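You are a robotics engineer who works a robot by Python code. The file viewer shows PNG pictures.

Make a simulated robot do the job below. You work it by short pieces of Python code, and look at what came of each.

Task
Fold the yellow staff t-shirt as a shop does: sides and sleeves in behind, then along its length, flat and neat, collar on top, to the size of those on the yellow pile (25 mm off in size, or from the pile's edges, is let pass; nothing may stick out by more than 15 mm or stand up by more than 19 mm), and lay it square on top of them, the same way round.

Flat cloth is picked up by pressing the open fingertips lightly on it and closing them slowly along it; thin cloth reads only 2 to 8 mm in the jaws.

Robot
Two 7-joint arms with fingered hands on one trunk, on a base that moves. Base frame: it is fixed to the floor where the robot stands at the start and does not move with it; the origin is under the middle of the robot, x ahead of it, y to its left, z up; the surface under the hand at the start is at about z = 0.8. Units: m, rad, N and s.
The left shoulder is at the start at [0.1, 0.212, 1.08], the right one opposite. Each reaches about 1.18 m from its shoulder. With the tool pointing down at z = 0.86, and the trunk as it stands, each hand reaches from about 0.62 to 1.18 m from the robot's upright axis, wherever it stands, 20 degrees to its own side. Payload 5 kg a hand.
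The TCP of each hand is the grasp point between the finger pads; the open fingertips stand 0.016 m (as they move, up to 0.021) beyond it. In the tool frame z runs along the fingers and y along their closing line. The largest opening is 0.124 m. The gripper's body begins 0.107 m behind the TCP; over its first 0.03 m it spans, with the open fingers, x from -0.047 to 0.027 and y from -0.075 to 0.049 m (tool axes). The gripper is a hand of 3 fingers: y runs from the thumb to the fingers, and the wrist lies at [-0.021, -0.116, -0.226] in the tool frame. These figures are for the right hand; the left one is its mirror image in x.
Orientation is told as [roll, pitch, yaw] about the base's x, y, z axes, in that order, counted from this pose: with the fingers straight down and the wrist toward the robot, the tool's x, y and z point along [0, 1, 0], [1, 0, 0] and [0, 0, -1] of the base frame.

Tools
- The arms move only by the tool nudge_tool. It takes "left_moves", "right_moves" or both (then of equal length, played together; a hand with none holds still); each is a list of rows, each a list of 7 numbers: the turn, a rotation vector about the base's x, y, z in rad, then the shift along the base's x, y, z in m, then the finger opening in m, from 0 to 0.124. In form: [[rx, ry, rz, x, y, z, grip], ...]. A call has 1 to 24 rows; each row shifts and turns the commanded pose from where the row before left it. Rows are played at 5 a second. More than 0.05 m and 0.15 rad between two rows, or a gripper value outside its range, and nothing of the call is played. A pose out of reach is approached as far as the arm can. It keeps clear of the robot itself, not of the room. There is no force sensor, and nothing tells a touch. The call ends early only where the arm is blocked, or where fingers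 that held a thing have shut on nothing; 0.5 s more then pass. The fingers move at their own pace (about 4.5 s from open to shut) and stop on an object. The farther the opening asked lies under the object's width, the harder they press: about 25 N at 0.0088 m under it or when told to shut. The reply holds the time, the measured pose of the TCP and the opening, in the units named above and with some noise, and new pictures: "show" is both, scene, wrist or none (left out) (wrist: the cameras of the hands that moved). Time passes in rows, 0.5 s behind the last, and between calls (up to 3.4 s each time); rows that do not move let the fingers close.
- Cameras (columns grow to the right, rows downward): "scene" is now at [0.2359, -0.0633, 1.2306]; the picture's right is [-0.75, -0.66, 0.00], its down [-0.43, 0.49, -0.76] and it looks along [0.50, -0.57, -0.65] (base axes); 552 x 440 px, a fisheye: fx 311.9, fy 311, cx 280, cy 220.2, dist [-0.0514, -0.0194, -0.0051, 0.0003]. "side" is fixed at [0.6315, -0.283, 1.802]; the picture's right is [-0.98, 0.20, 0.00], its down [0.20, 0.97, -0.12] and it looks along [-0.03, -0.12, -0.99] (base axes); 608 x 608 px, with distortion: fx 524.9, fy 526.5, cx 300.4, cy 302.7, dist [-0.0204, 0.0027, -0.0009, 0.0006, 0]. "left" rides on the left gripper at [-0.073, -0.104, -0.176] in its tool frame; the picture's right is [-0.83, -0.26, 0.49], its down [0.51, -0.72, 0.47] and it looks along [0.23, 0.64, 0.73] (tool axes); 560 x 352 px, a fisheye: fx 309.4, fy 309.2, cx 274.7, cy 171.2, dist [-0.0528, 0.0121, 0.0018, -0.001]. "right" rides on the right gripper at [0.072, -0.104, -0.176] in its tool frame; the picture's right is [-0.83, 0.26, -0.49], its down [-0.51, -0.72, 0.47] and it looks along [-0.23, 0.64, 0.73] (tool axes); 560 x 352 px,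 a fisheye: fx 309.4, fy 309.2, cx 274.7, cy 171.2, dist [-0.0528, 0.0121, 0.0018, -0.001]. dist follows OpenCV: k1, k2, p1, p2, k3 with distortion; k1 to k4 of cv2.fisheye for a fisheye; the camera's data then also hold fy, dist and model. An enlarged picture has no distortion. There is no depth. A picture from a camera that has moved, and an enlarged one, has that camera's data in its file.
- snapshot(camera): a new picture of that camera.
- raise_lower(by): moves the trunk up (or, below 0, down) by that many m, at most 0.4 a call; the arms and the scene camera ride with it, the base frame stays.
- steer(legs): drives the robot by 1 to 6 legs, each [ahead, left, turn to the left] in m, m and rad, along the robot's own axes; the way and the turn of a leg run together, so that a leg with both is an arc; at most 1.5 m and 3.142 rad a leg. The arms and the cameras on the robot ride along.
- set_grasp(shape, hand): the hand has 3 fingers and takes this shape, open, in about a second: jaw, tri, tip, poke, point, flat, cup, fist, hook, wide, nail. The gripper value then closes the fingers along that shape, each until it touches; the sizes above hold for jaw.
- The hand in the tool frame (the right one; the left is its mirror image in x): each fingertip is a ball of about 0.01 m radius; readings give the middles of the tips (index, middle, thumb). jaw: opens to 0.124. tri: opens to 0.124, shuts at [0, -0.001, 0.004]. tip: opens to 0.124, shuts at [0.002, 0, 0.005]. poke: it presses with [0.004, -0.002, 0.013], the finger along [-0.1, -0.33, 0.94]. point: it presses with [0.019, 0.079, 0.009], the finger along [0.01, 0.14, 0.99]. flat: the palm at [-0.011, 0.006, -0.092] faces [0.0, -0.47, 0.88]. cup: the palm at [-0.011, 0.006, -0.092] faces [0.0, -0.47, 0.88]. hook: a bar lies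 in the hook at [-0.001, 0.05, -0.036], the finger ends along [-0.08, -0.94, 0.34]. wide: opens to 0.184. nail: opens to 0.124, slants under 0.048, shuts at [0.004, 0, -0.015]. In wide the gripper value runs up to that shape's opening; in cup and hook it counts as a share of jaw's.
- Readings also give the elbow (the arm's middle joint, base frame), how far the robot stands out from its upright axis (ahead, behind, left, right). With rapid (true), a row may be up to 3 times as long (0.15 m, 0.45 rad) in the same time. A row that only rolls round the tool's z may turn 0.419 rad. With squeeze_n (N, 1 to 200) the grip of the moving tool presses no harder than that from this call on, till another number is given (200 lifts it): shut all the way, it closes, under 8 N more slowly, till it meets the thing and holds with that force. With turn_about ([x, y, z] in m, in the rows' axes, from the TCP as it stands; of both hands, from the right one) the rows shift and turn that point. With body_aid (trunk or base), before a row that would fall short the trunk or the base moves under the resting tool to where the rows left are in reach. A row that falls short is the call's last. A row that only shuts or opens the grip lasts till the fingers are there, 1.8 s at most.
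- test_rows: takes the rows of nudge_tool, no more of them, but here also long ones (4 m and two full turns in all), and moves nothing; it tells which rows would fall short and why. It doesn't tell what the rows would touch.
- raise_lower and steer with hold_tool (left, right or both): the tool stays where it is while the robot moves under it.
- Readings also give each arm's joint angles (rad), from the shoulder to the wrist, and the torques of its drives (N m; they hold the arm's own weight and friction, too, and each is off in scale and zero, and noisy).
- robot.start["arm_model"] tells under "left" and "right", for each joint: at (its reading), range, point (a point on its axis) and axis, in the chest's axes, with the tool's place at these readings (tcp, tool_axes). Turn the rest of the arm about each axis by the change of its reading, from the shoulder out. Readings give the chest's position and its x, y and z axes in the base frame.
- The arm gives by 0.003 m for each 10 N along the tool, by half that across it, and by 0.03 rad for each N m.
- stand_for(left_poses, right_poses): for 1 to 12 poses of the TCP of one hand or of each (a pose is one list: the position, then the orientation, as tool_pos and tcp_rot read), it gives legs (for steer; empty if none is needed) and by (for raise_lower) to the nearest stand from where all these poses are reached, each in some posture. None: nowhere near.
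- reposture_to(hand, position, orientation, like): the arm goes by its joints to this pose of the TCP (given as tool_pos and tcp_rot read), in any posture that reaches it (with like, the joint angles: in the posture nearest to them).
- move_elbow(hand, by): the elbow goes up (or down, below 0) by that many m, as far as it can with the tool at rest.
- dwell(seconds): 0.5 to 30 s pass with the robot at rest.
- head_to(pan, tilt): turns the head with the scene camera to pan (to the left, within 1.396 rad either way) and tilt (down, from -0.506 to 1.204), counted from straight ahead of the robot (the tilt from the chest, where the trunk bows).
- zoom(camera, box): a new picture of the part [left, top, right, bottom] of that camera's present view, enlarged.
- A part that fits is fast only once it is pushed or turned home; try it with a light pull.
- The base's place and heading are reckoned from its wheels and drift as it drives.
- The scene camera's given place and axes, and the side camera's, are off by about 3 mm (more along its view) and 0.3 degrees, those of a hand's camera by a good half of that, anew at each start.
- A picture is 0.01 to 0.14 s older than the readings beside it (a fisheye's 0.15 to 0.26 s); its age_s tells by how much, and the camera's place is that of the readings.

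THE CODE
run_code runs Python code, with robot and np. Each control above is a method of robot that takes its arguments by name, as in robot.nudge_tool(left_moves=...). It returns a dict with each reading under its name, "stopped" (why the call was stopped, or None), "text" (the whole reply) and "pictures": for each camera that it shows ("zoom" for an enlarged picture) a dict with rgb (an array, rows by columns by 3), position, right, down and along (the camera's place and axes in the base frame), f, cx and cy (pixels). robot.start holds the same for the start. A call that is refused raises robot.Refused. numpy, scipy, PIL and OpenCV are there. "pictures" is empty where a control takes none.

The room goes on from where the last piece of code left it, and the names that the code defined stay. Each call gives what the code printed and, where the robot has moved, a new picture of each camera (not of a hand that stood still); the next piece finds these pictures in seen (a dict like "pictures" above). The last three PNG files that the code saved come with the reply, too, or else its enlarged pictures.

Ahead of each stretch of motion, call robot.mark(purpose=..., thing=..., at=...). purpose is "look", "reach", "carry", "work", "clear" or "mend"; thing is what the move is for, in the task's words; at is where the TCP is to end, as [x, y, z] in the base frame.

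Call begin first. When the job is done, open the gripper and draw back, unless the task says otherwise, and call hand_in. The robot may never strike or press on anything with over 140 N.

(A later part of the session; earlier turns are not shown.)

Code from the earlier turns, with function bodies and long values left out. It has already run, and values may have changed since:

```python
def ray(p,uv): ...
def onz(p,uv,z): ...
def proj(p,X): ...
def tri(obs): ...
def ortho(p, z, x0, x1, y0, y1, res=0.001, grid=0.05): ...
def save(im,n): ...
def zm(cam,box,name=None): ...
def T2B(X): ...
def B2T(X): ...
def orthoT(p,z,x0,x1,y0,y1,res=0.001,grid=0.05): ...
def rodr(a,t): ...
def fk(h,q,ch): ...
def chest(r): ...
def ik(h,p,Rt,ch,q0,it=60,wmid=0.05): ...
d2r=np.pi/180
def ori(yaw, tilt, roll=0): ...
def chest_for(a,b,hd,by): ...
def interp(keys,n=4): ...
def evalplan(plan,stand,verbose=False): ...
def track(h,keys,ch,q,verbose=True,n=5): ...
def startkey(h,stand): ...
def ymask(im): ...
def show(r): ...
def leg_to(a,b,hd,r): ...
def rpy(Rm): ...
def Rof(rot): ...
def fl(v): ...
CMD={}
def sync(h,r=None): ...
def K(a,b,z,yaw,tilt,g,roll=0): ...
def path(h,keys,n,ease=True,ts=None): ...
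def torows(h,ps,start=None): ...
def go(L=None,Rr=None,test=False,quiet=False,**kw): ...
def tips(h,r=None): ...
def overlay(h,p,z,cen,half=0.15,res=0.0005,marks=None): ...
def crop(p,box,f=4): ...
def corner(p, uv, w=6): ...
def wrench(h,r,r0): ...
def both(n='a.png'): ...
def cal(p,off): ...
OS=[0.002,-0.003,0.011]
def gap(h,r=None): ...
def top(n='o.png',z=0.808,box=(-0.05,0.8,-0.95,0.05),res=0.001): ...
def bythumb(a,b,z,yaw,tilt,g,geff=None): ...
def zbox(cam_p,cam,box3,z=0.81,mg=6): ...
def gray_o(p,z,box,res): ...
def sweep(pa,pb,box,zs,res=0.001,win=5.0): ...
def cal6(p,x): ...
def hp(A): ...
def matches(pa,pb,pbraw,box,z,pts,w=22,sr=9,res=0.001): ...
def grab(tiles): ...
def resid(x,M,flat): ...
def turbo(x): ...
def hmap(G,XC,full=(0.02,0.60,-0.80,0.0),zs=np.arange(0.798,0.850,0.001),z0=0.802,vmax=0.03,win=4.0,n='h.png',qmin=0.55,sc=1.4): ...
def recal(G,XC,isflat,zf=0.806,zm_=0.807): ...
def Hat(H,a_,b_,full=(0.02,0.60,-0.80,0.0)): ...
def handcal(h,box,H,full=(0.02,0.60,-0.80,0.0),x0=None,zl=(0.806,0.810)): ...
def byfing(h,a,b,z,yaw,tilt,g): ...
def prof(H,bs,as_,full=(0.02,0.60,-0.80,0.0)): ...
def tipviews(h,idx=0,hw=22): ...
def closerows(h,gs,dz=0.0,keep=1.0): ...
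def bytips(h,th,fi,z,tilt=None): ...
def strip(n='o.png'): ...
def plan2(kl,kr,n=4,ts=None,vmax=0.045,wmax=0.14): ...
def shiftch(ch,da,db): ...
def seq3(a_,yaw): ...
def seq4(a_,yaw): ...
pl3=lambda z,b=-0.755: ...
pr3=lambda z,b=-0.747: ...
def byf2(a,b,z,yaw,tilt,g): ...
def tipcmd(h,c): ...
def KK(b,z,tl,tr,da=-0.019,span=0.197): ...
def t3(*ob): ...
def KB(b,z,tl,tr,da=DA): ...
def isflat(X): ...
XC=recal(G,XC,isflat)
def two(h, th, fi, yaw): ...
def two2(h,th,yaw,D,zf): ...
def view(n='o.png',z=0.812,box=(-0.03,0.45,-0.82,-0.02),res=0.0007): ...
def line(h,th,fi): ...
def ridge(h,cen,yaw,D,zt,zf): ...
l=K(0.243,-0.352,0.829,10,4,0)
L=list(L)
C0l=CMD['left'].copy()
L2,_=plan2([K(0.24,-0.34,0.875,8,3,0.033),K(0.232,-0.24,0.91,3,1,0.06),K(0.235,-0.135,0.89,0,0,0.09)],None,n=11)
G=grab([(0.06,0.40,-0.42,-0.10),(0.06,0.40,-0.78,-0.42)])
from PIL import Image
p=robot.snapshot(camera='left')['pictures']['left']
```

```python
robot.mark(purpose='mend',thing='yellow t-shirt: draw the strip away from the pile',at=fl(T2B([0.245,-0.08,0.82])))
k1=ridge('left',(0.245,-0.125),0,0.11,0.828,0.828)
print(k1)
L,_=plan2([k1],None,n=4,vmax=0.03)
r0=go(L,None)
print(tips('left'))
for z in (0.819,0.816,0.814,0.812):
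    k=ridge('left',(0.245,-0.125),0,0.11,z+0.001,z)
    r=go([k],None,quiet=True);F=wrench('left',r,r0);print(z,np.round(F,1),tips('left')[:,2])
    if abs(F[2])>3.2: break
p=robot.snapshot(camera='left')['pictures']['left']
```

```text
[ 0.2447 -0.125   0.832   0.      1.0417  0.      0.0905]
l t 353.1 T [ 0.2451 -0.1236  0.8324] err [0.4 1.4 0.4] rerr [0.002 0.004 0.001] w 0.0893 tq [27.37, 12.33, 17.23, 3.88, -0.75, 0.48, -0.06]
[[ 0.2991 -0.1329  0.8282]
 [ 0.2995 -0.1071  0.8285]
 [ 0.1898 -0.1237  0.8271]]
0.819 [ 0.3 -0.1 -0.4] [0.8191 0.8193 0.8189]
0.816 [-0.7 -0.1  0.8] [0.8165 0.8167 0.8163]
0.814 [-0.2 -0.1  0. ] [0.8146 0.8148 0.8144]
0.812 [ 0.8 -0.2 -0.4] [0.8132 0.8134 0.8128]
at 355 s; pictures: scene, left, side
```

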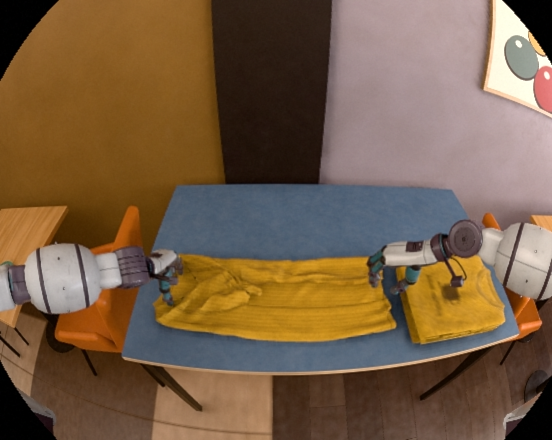

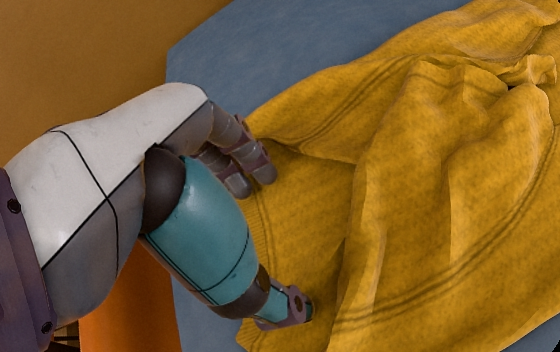

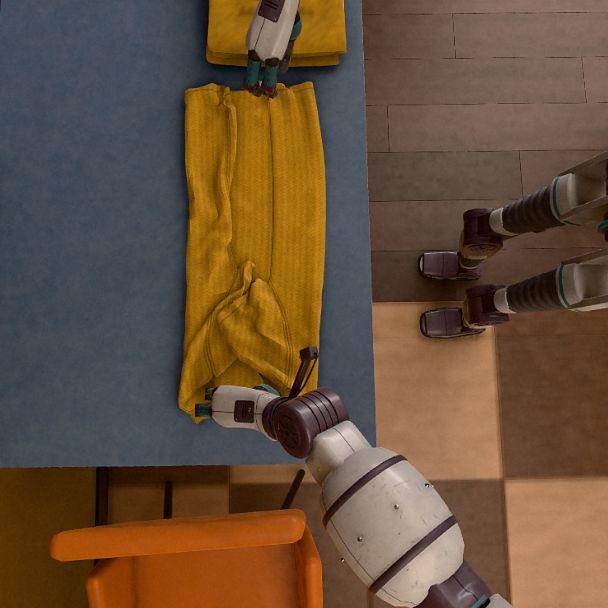

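```python
for z in (0.810,0.8085,0.807):
    k=ridge('left',(0.245,-0.125),0,0.11,z+0.0005,z)
    r=go([k],None,quiet=True);F=wrench('left',r,r0);print(z,np.round(F,1),tips('left')[:,2])
    if abs(F[2])>3.0: break
print(CMD['left'])
if abs(F[2])>2.5:
    k2=CMD['left'].copy();k2[1]+=0.042
    L,_=plan2([k2],None,n=7,vmax=0.01)
    r=go(L,None);print(np.round(wrench('left',r,r0),1))
    view('o.png',0.812,(-0.03,0.45,-0.92,-0.0))
```

```text
0.81 [-0.8  0.2  3.9] [0.8128 0.8131 0.8134]
[ 0.2447 -0.125   0.8142  0.      0.7813  0.      0.0905]
l t 358.0 T [ 0.2447 -0.0835  0.8174] err [-0.  -0.5  3.2] rerr [-0.     0.005  0.002] w 0.0815 tq [23.29, 14.84, 13.55, 0.88, -0.8, -0.05, -0.26]
[-1.1 -2.7  7.3]
at 358 s; pictures: scene, left, side, o.png
```

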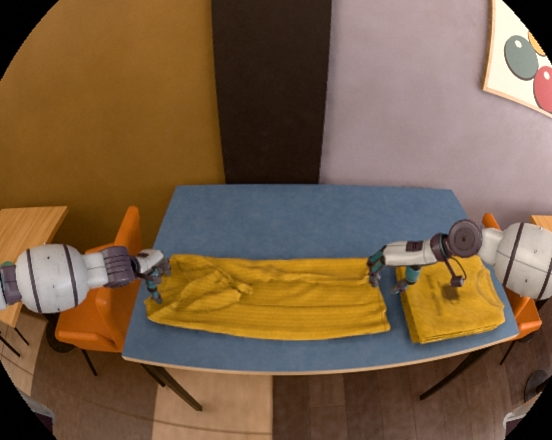

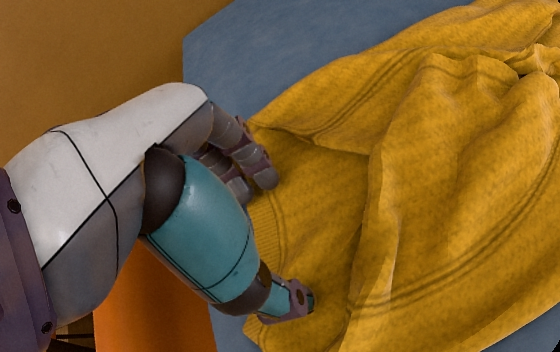

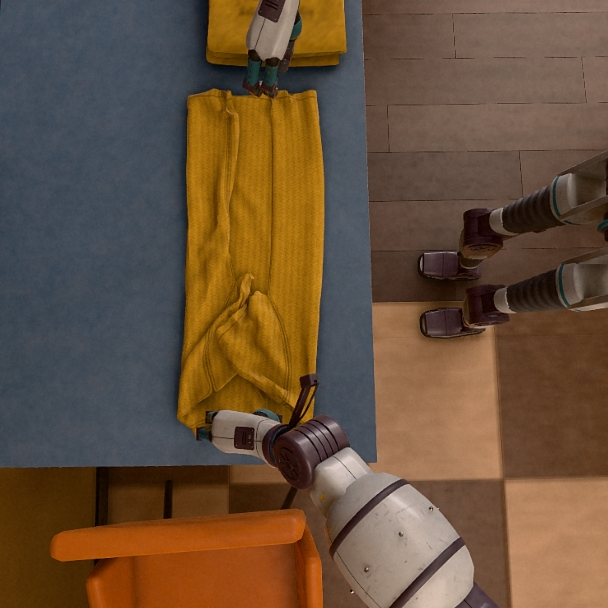

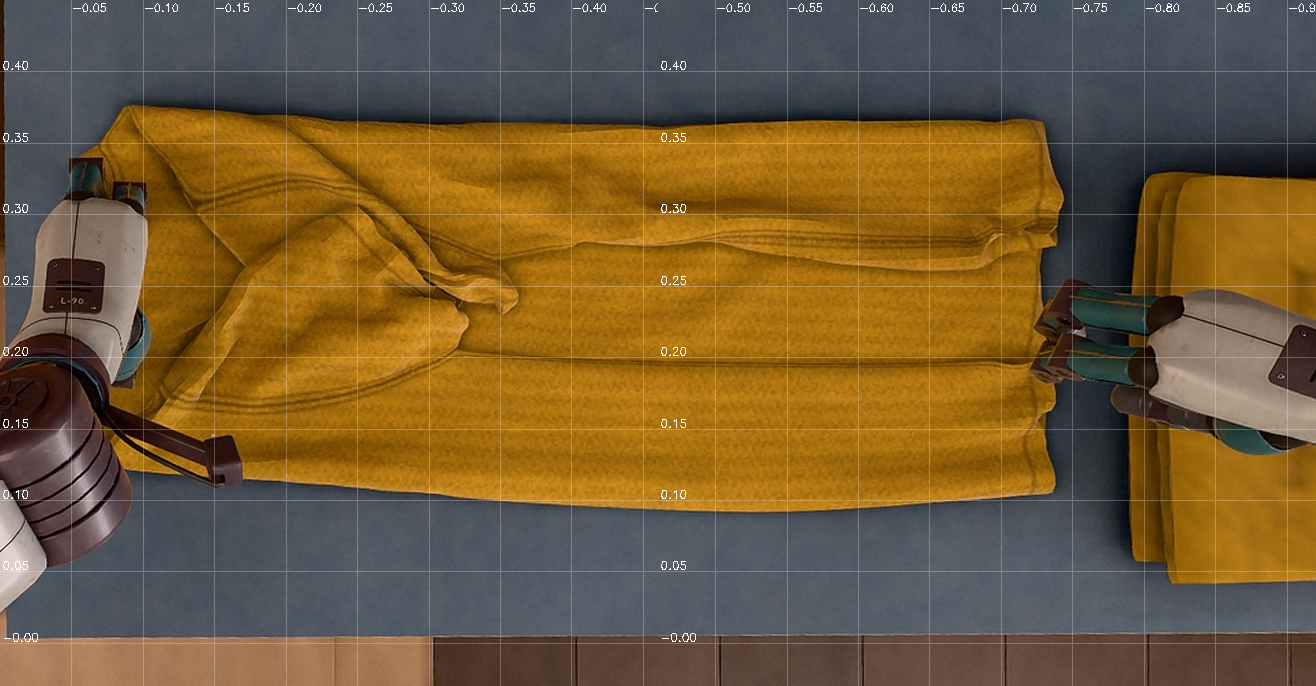

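```python
k2=CMD['left'].copy();k2[1]+=0.018;k2[2]+=0.001
k3=k2.copy();k3[2]+=0.006
k4=k2.copy();k4[2]=0.875;k4[1]-=0.005
L1,_=plan2([k2],None,n=3,vmax=0.01)
go(list(L1)+[k3,(k3+k4)/2,k4],None)
G=grab([(0.06,0.40,-0.40,-0.08),(0.06,0.40,-0.76,-0.40)])
o=hmap(G,XC,full=(0.06,0.40,-0.76,-0.04),zs=np.arange(0.798,0.865,0.001),vmax=0.05,sc=1.6)
view('o.png',0.812,(-0.03,0.45,-0.86,0.02))
```

```text
l t 359.8 T [ 0.2451 -0.0686  0.8753] err [0.4 1.4 0.3] rerr [ 0.004 -0.002  0.001] w 0.0924 tq [26.12, 13.43, 17.6, 2.53, -0.53, 0.76, -0.12]
at 360 s; pictures: scene, left, side, h.png, o.png
```

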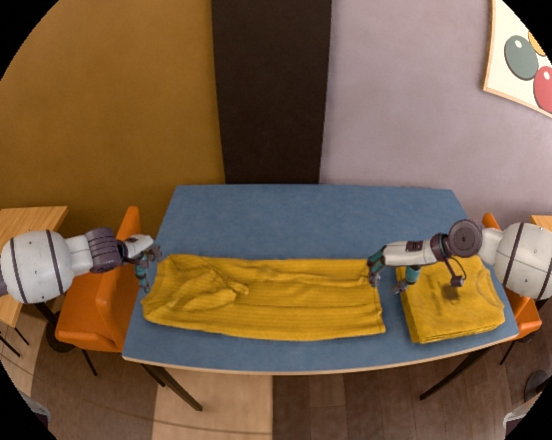

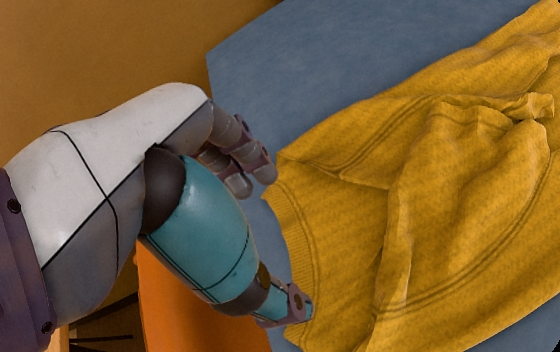

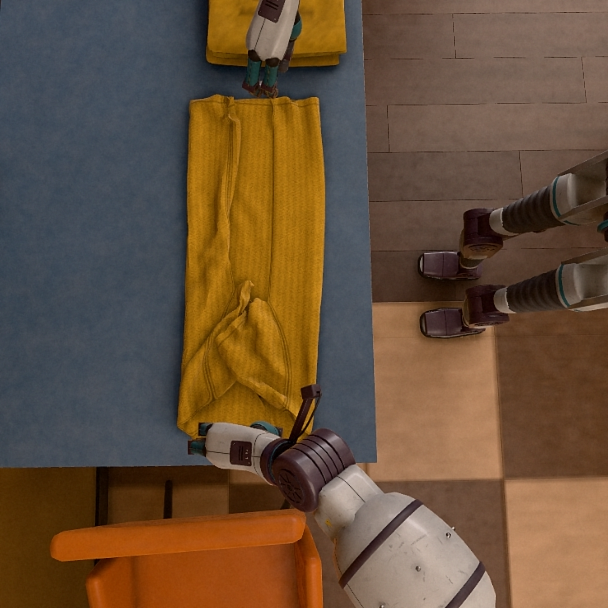

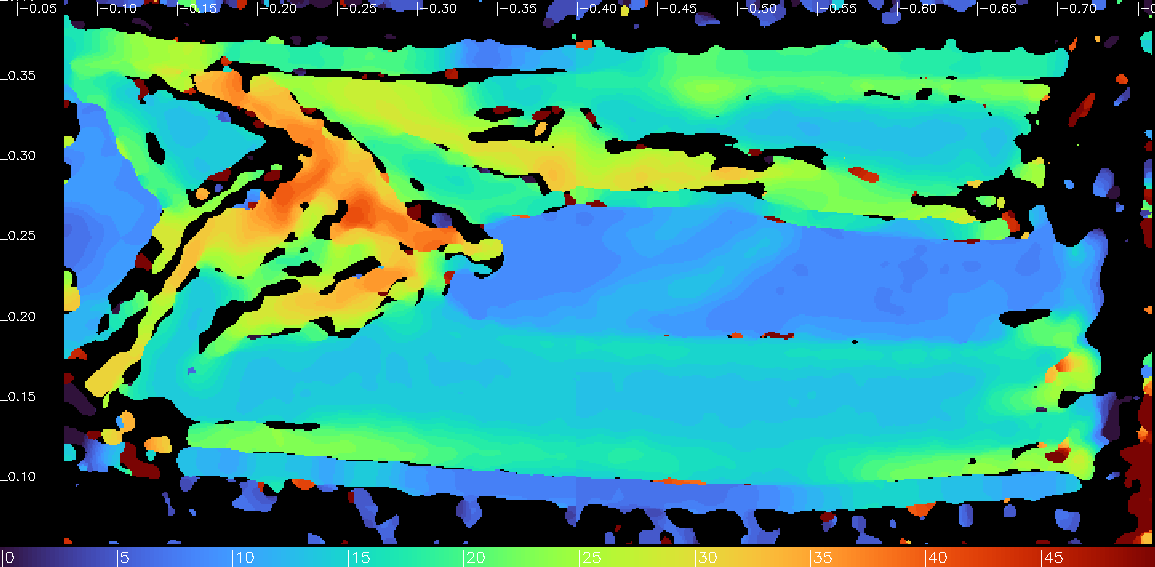

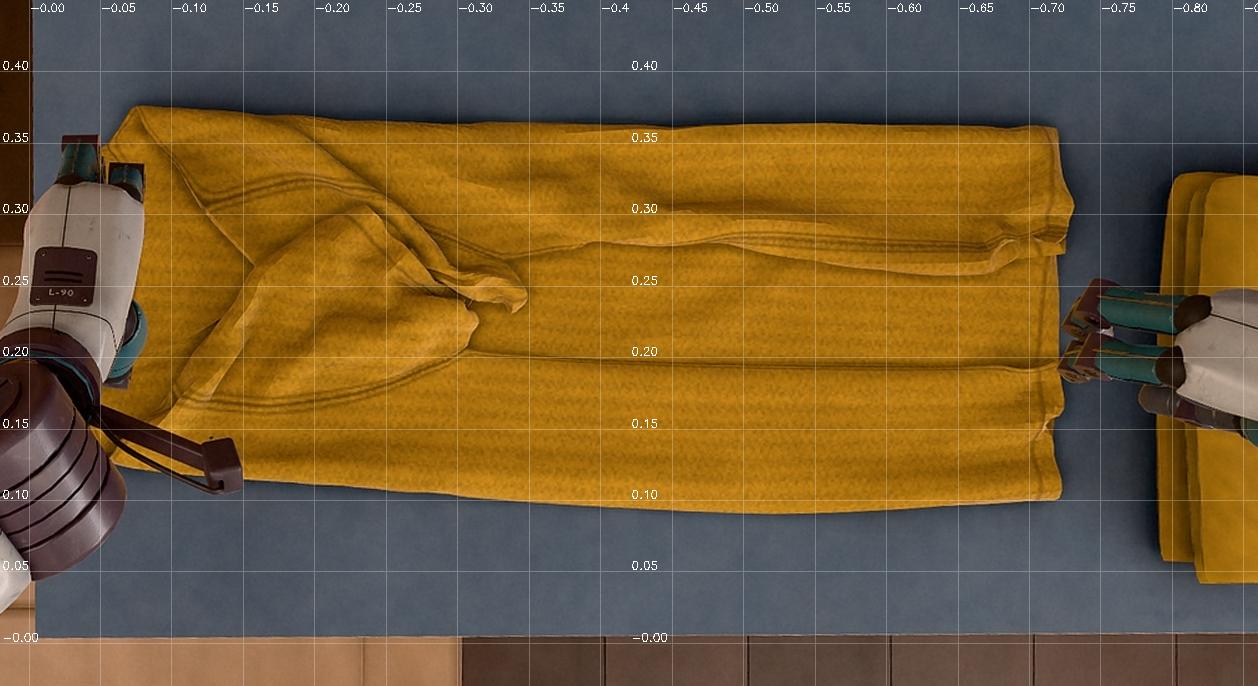

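```python
zm('left',[330,0,560,230],'a.png')
zm('scene',[160,235,270,345],'b.png')
sS=robot.snapshot(camera='side')['pictures']['side']
p=cal(zbox(sS,'side',(0.09,0.39,-0.40,-0.08)),OS);save(orthoT(p,0.825,0.09,0.39,-0.42,-0.04,0.0004),'c.png')
```

```text
at 360 s; pictures: a.png, b.png, c.png
```

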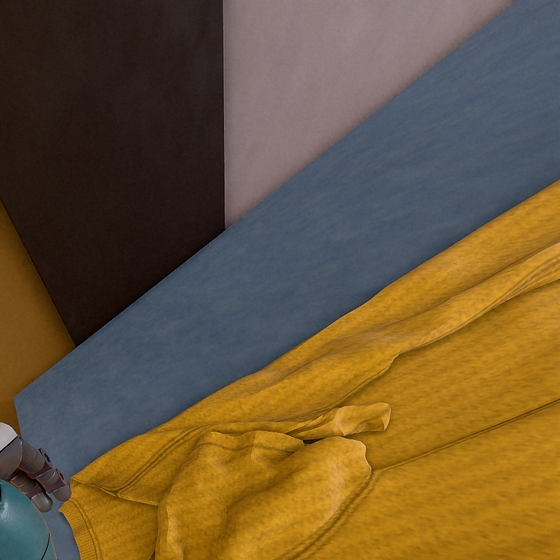

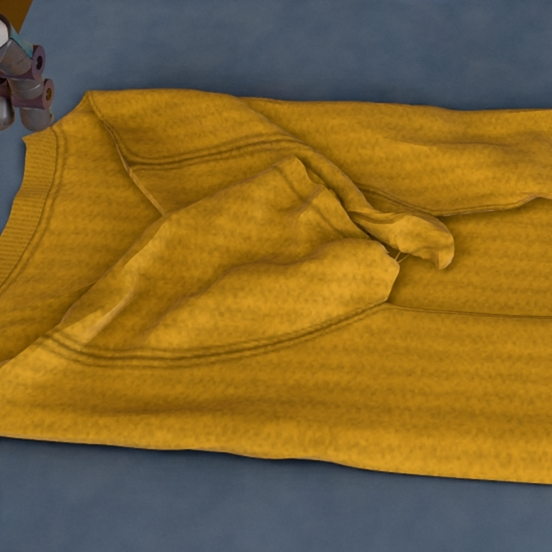

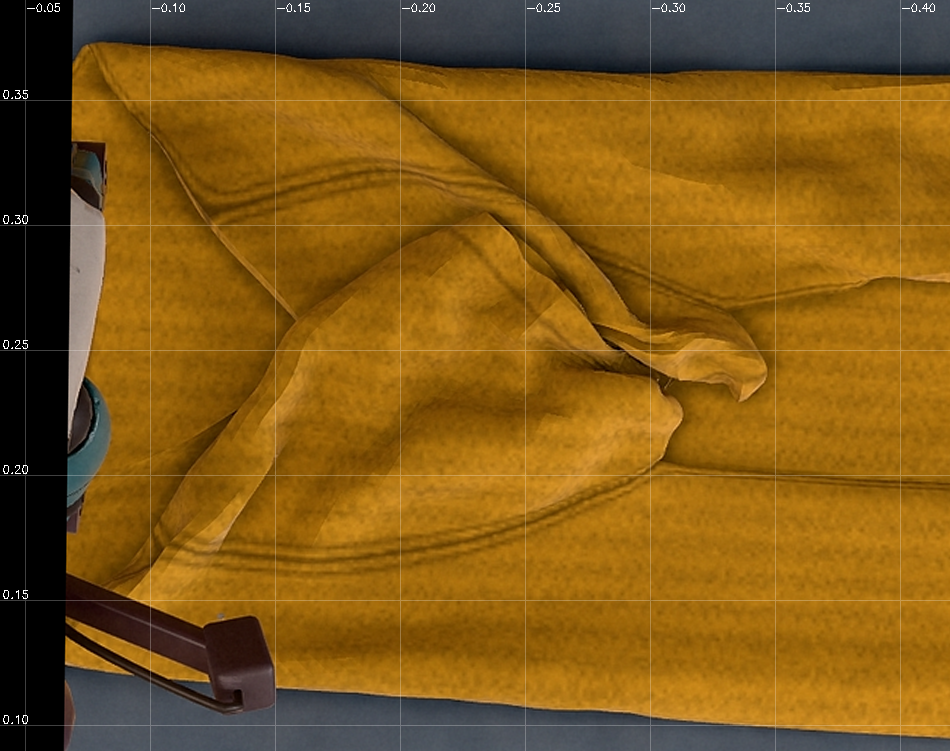

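```python
robot.mark(purpose='work',thing='yellow t-shirt: smooth the sleeves flat',at=fl(T2B([0.27,-0.23,0.83])))
def Rhold(z): return line('right',(0.178,-0.412,z),(0.303,-0.380,z))
def Lst(z,da=0,db=0): 
    u=np.array([np.cos(-45*d2r),np.sin(-45*d2r)]);f=np.array([0.277+da,-0.236+db])
    return two('left',(*(f-0.045*u),z+0.008),(*f,z),-45)
kr=[Rhold(0.885),Rhold(0.835)];kr[0][1]-=0.03
kl=[Lst(0.885,-0.005,0.02),Lst(0.852)]
print(kl,kr)
L,Rr=plan2(kl,kr,n=8)
t=go(L,Rr,test=True)
if 'every row' in t['text']:
    r0=go(L,Rr)
    p=robot.snapshot(camera='left')['pictures']['left']
    save(overlay('left',p,0.835,(0.26,-0.24),half=0.15),'b.png')
```

```text
[array([  0.2563,  -0.2003,   0.893 , -45.    ,  -7.5734,   0.    ,
         0.0262]), array([  0.2613,  -0.2203,   0.86  , -45.    ,  -7.5734,   0.    ,
         0.0262])] [array([ 0.2402, -0.4261,  0.889 , 14.3593,  0.8881,  0.    ,  0.1095]), array([ 0.2402, -0.3961,  0.839 , 14.3593,  0.8881,  0.    ,  0.1095])]
left 14 max step [0.018 0.129]
right 14 max step [0.032 0.134]
every row is in reach
left fingertips at the last pose, as now bent (base frame): [[0.763, -0.398, 0.849], [0.785, -0.385, 0.848], [0.711, -0.303, 0.864]]
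right fingertips at the last pose, as now bent (base frame): [[0.711, -0.508, 0.834], [0.714, -0.532, 0.834], [0.658, -0.521, 0.835]]
l t 363.1 T [ 0.2625 -0.2197  0.8612] err [1.2 0.6 1.2] rerr [-0.002 -0.002 -0.005] w 0.0257 tq [33.68, 6.59, 17.81, 2.09, 0.16, 1.09, -0.16]
r t 363.1 T [ 0.2387 -0.3951  0.8388] err [-1.5  1.  -0.2] rerr [ 0.003 -0.001  0.004] w 0.1092 tq [30.31, 3.71, 17.06, 11.01, -0.8, 1.04, -0.05]
at 363 s; pictures: scene, right, left, side, b.png
```

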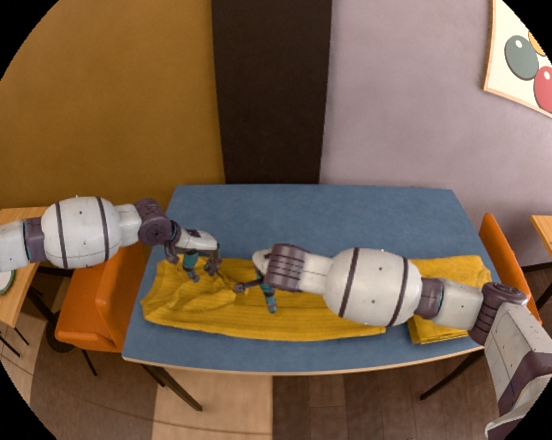

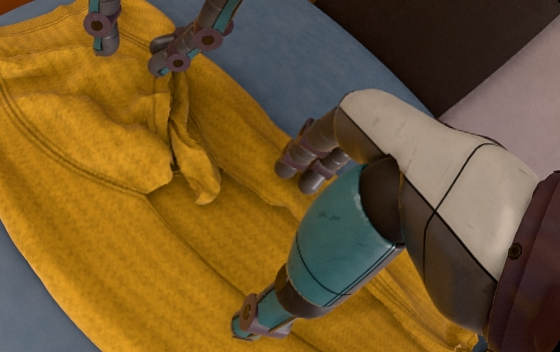

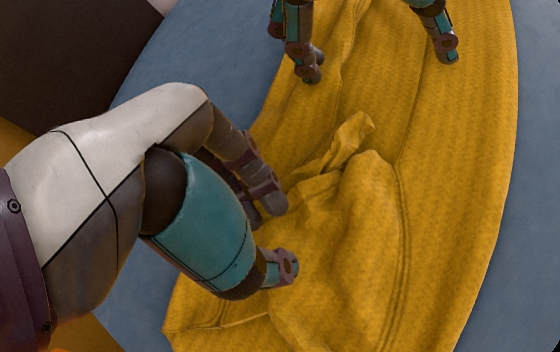

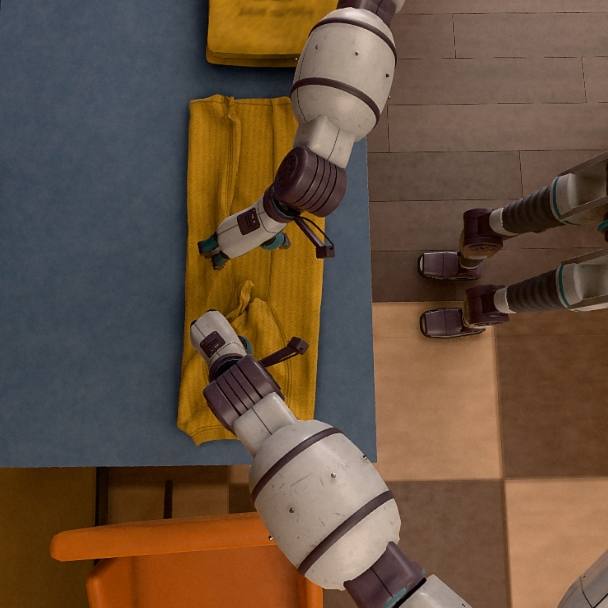

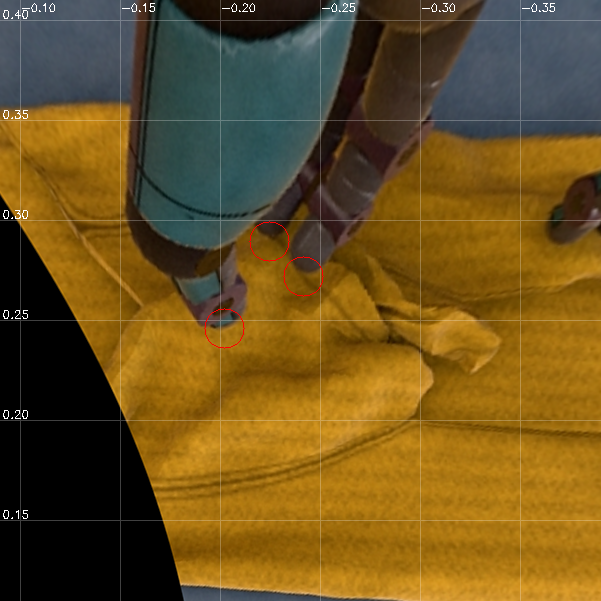

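```python
r=go([Lst(0.843),Lst(0.836)],[Rhold(0.822),Rhold(0.815)],quiet=True)
print(np.round(wrench('left',r,r0),1),np.round(wrench('right',r,r0),1),tips('left')[:,2],tips('right')[:,2])
zl,zr=0.836,0.815
for i in range(7):
    Fl=wrench('left',r,r0)[2];Fr=wrench('right',r,r0)[2]
    if Fl>1.8 and Fr>5: break
    if Fl<=1.8: zl-=0.004 if Fl<0.8 else 0.002
    if Fr<=5: zr-=0.002
    r=go([Lst(zl)],[Rhold(zr)],quiet=True)
    print(round(zl,4),round(zr,4),np.round(wrench('left',r,r0),1),np.round(wrench('right',r,r0),1),tips('left')[:,2],tips('right')[:,2])
```

```text
[-0.4  0.6  0.8] [-0.4 -0.5  4. ] [0.8363 0.8368 0.845 ] [0.8148 0.8164 0.8147]
0.834 0.813 [ 0.5 -0.6 -1.4] [ 0.2 -0.4  5.8] [0.8341 0.8346 0.8428] [0.8141 0.8158 0.8138]
0.83 0.813 [ 0.4 -0.6 -1.4] [-0.8 -1.1  6.6] [0.8302 0.8307 0.8389] [0.8141 0.8158 0.8138]
0.826 0.813 [ 0.6 -0.8 -1.7] [-0.2 -1.   5.5] [0.8264 0.8269 0.8351] [0.8141 0.815  0.8138]
0.822 0.813 [ 0.4 -0.4 -0.5] [-0.8 -1.3  6. ] [0.8223 0.8228 0.831 ] [0.814  0.8149 0.8137]
0.818 0.813 [ 1.2 -0.8 -1.1] [-0.4 -0.7  5.5] [0.8183 0.8188 0.827 ] [0.8142 0.8151 0.8139]
0.814 0.813 [ 0.3 -0.1  4.1] [-0.8 -1.   6.8] [0.8163 0.8179 0.8247] [0.8155 0.8159 0.8126]
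at 368 s; pictures: scene, right, left, side
```

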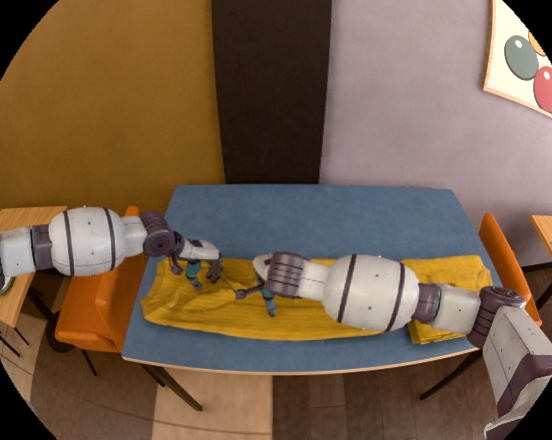

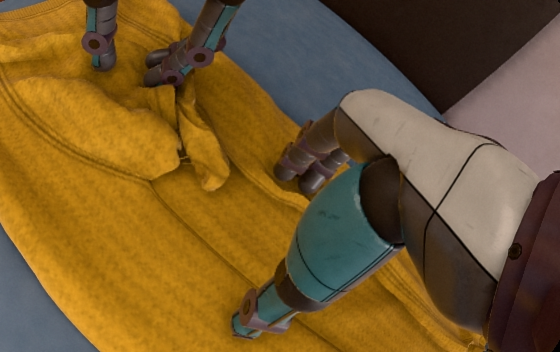

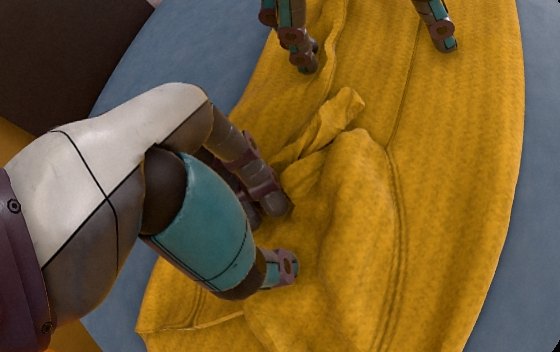

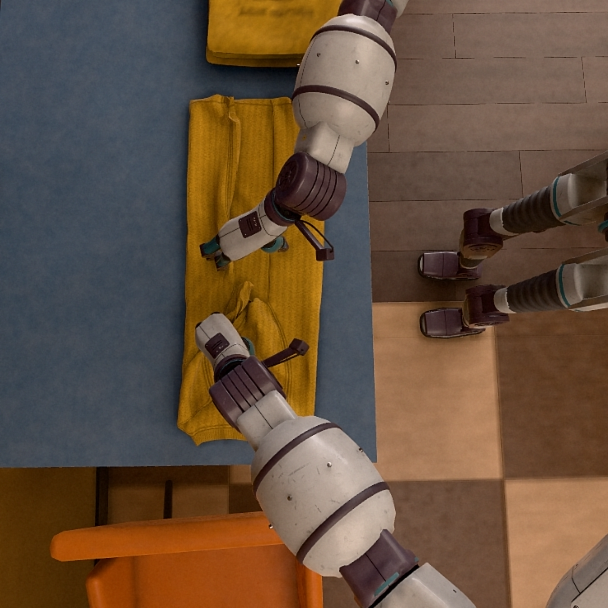

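```python
L=[Lst(0.8162,0.001,0.002),Lst(0.8162,0.004,0.008),Lst(0.8162,0.007,0.015),Lst(0.8162,0.010,0.021)]
r=go(L,None);print(np.round(wrench('left',r,r0),1),np.round(wrench('right',r,r0),1),tips('left'))
a=zm('left',[170,60,440,330]);b=zm('right',[0,0,270,270]);save(np.hstack([a['rgb'],b['rgb']]),'a.png')
zm('scene',[140,225,290,345],'b.png')
```

```text
l t 369.6 T [ 0.2719 -0.1986  0.8259] err [0.7 0.7 1.7] rerr [-0.003 -0.003 -0.007] w 0.0261 tq [33.11, 8.29, 16.72, 0.4, 0.02, 0.71, -0.17]
[-0.2 -2.1  1.2] [1.6 0.8 4.5] [[ 0.2816 -0.2202  0.8183]
 [ 0.2978 -0.2033  0.818 ]
 [ 0.255  -0.1812  0.826 ]]
at 370 s; pictures: scene, right, left, side, a.png, b.png
```

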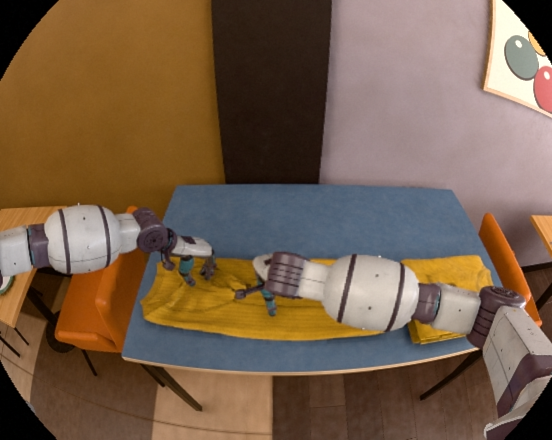

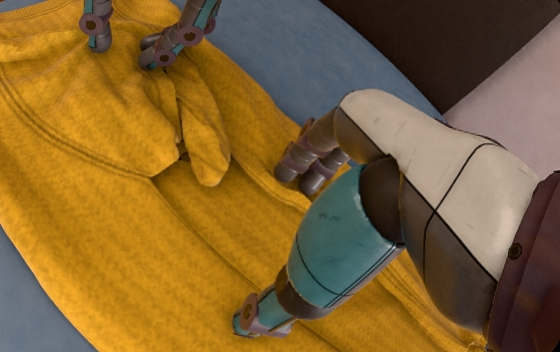

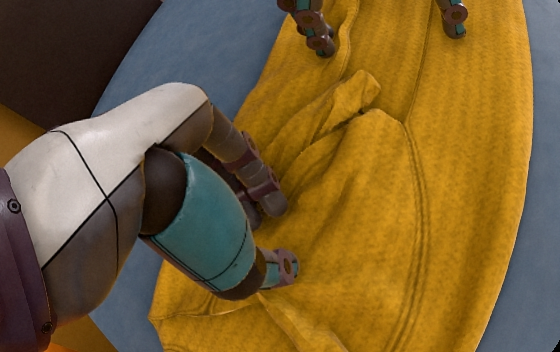

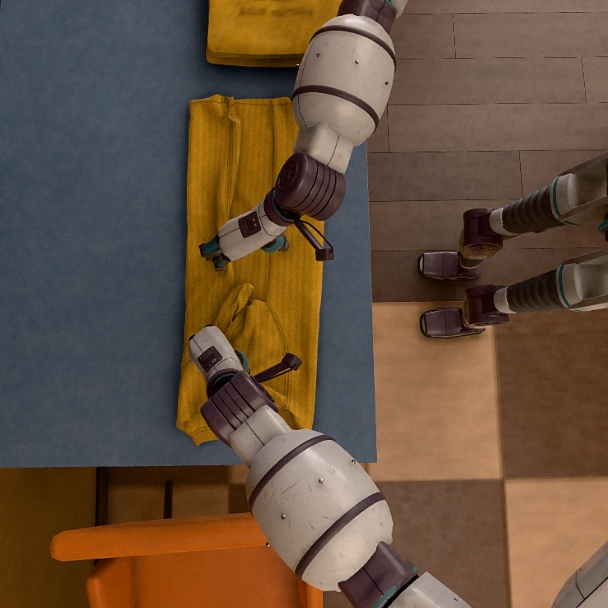

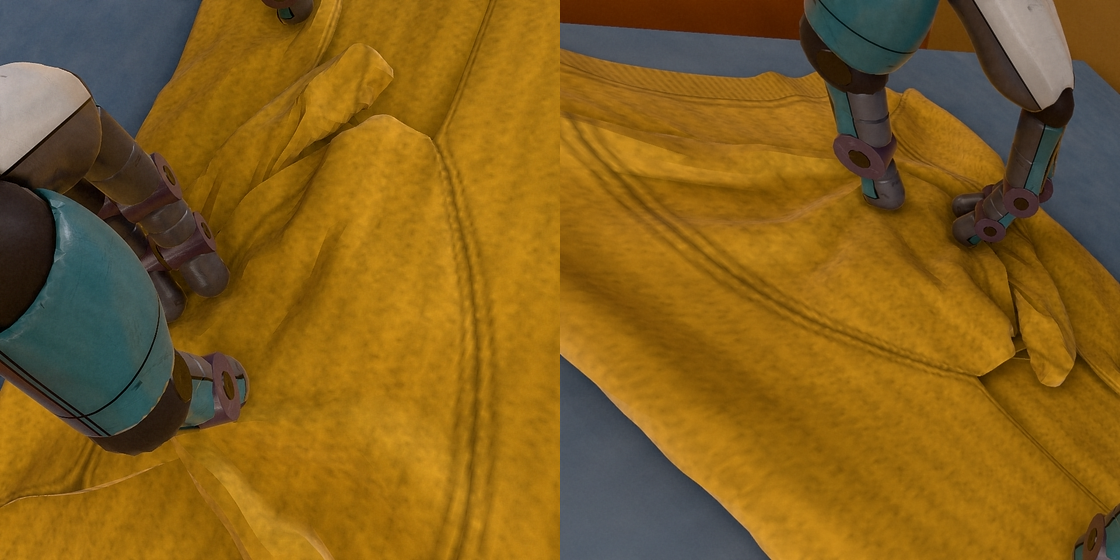

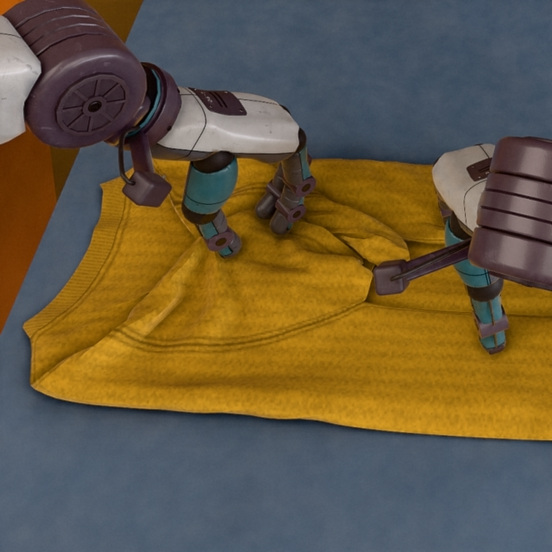

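```python
def Lst2(z,da,db,dz=0.008):
    u=np.array([np.cos(-45*d2r),np.sin(-45*d2r)]);f=np.array([0.277+da,-0.236+db])
    return two('left',(*(f-0.045*u),z+dz),(*f,z),-45)
L=[Lst2(0.8162,0.014,0.026,0.010),Lst2(0.8162,0.018,0.032,0.012),Lst2(0.8162,0.022,0.037,0.013)]
r=go(L,None);print(np.round(wrench('left',r,r0),1),np.round(wrench('right',r,r0),1),tips('left'))
a=zm('left',[170,60,440,330]);b=zm('right',[0,0,270,270]);save(np.hstack([a['rgb'],b['rgb']]),'a.png')
zm('scene',[140,225,290,345],'b.png')
```

```text
l t 370.8 T [ 0.2846 -0.1825  0.8281] err [1.  1.1 1.5] rerr [-0.002  0.002 -0.006] w 0.0269 tq [36.65, 6.42, 17.03, 0.45, 0.04, 0.72, -0.12]
[-0.2 -1.5 -2.1] [1.2 0.4 4.9] [[ 0.2932 -0.2035  0.8175]
 [ 0.3098 -0.1865  0.8178]
 [ 0.2678 -0.1652  0.8309]]
at 371 s; pictures: scene, left, side, a.png, b.png
```

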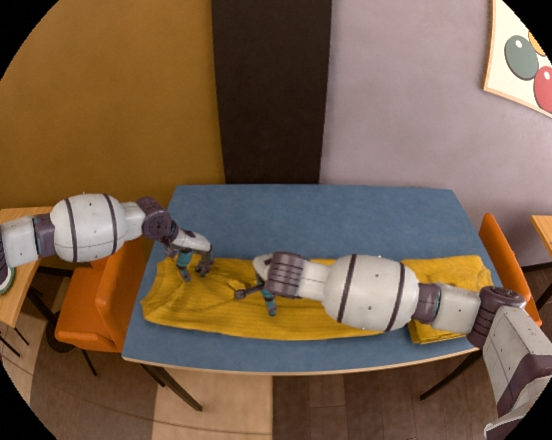

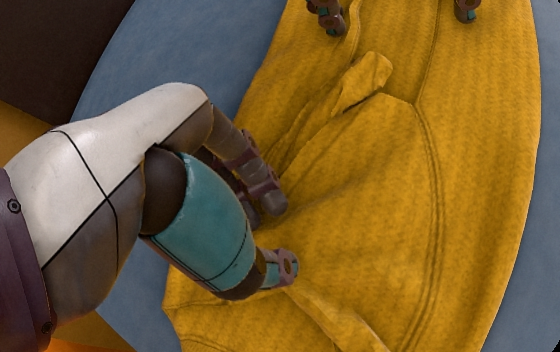

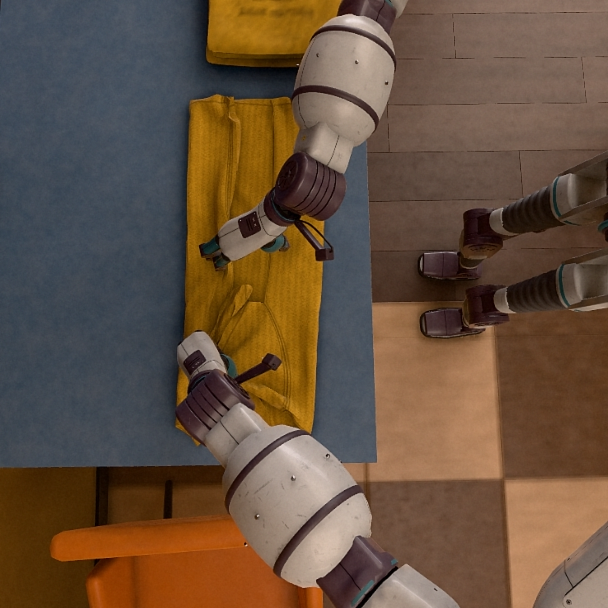

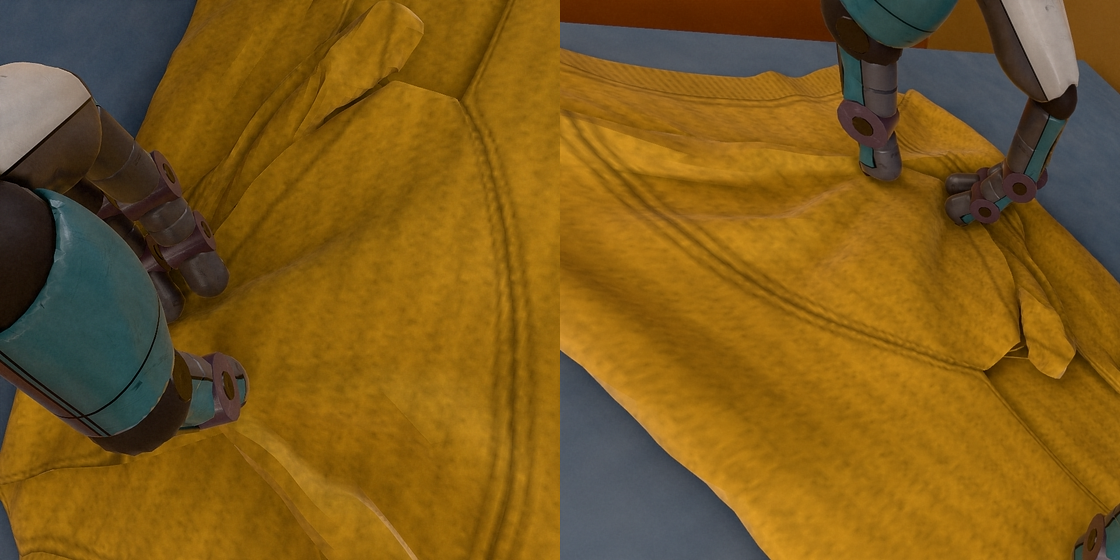

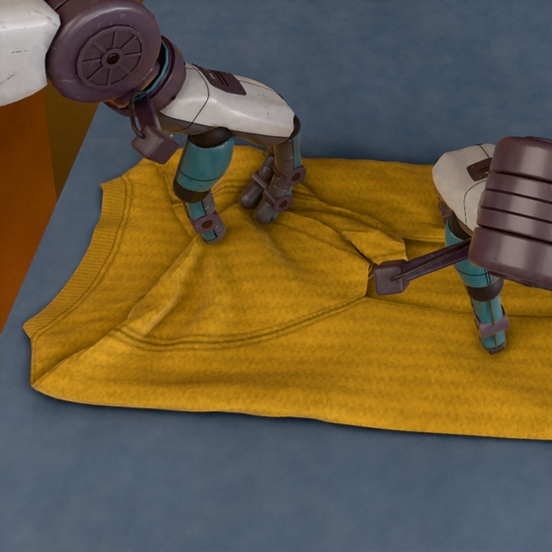

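```python
c=CMD['left'].copy();k1=c.copy();k1[2]+=0.03;k2=c.copy();k2[:3]=(0.275,-0.075,0.885)
L,_=plan2([k1,k2],None,n=6);r=go(L,None)
G=grab([(0.06,0.40,-0.38,-0.08)])
o=hmap(G,XC,full=(0.06,0.42,-0.40,-0.04),zs=np.arange(0.798,0.865,0.001),vmax=0.05,sc=2.2)
sS=robot.snapshot(camera='side')['pictures']['side']
p=cal(zbox(sS,'side',(0.09,0.41,-0.40,-0.06)),OS);save(orthoT(p,0.82,0.09,0.41,-0.42,-0.04,0.0004),'c.png')
zm('scene',[150,230,280,345],'b.png')
```

```text
l t 372.6 T [ 0.2755 -0.0742  0.8856] err [0.5 0.8 0.6] rerr [-0.001  0.002 -0.006] w 0.0269 tq [33.4, 6.34, 17.84, 0.22, 0.4, 0.73, -0.05]
at 373 s; pictures: scene, left, side, h.png, c.png, b.png
```

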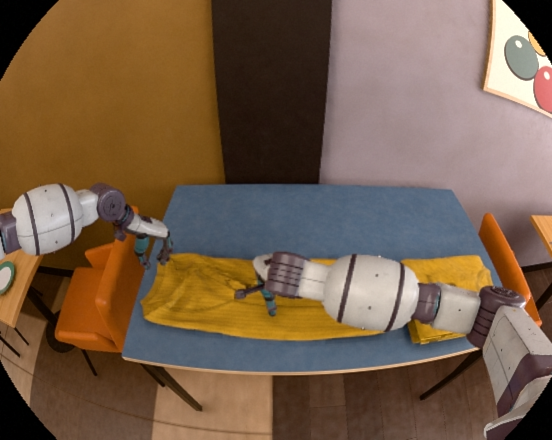

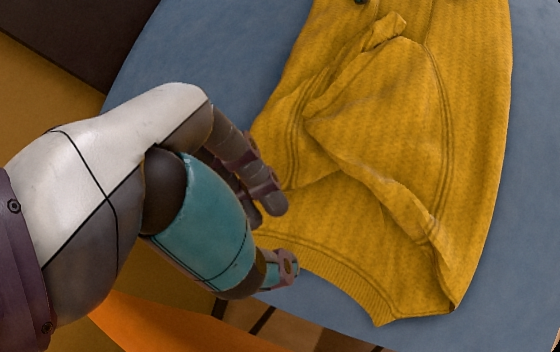

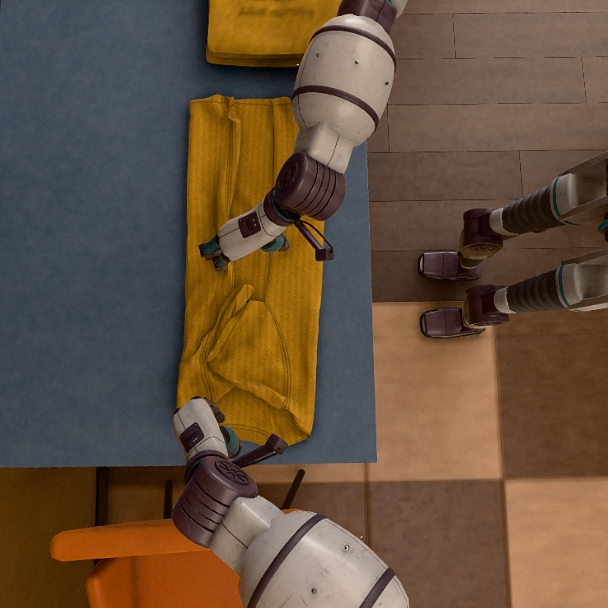

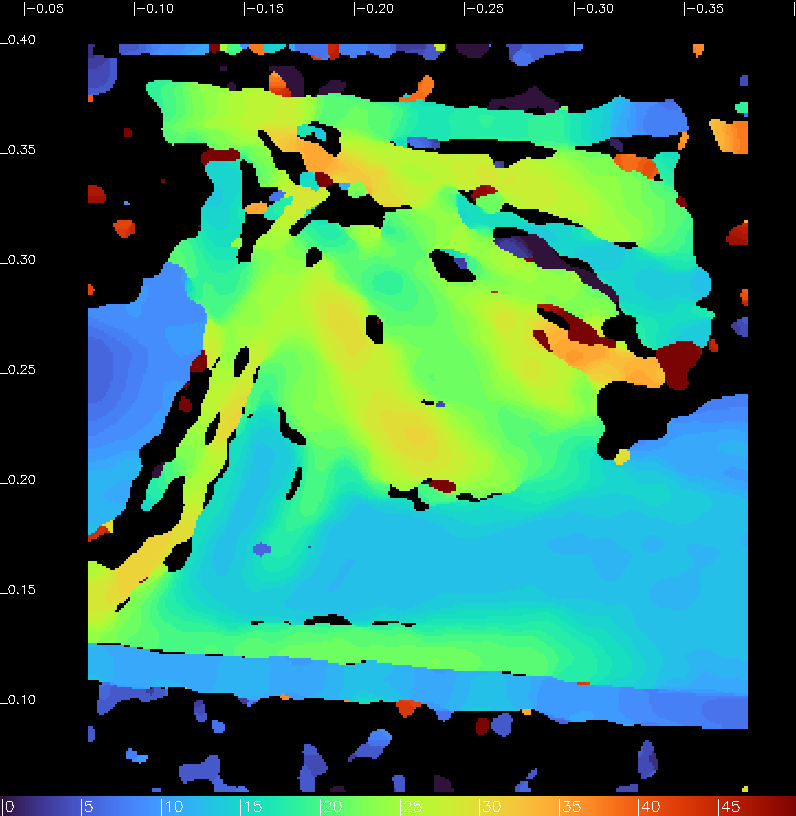

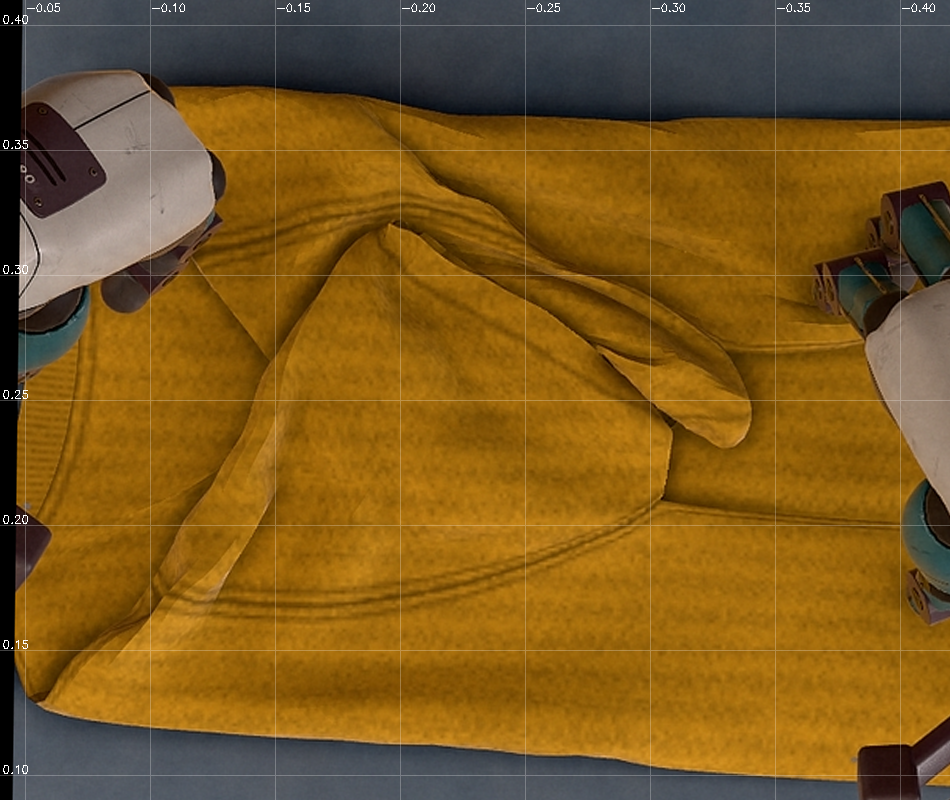

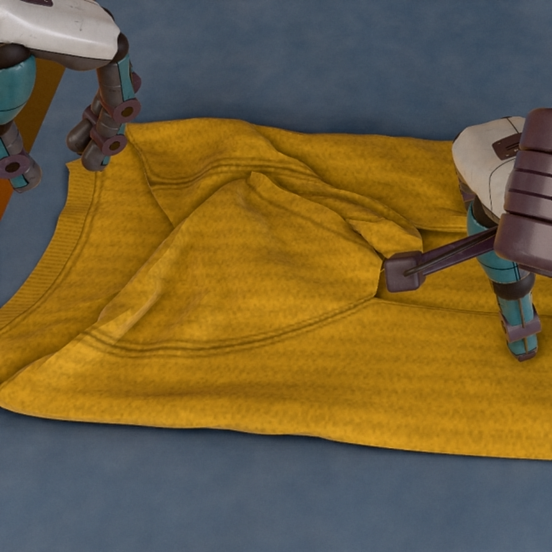

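```python
def Lf(a,b,z,dz=0.0,D=0.045,yaw=-45):
    u=np.array([np.cos(yaw*d2r),np.sin(yaw*d2r)]);f=np.array([a,b])
    return two('left',(*(f-D*u),z+dz),(*f,z),yaw)
robot.mark(purpose='work',thing='yellow t-shirt: smooth the far shoulder flat',at=fl(T2B([0.315,-0.135,0.82])))
L,_=plan2([Lf(0.33,-0.16,0.865),Lf(0.335,-0.17,0.826)],None,n=6);r0l=go(L,None)
z=0.818
for i in range(4):
    r=go([Lf(0.335,-0.17,z)],None,quiet=True);F=wrench('left',r,r0l);print(z,np.round(F,1),tips('left')[:,2])
    if F[2]>2.2: break
    z-=0.002 if F[2]<1 else 0.001
else: z+=0.001
L=[Lf(0.335-0.008*s,-0.17+0.024*s,z) for s in (0.15,0.45,0.75,1)]
r=go(L,None);print(np.round(wrench('left',r,r0l),1))
zm('scene',[150,230,280,345],'b.png');zm('right',[0,0,270,270],'a.png')
```

```text
l t 374.3 T [ 0.3194 -0.1529  0.8314] err [0.7 0.8 1.4] rerr [0.    0.003 0.   ] w 0.0265 tq [34.57, 9.64, 17.4, 1.53, 0.37, 1.3, -0.06]
0.818 [-0.3 -0.1  1.1] [0.8192 0.819  0.8192]
0.817 [ 0.3 -0.1  0.9] [0.8183 0.8181 0.8183]
0.815 [-0.2  0.6  2.5] [0.8169 0.8167 0.8169]
l t 377.2 T [ 0.311  -0.1293  0.82  ] err [0.2 0.5 1. ] rerr [-0.001  0.002  0.   ] w 0.0242 tq [32.02, 11.56, 16.54, 0.1, 0.18, 0.67, -0.16]
[ 1.1 -2.2  1.9]
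at 377 s; pictures: scene, left, side, b.png, a.png
```

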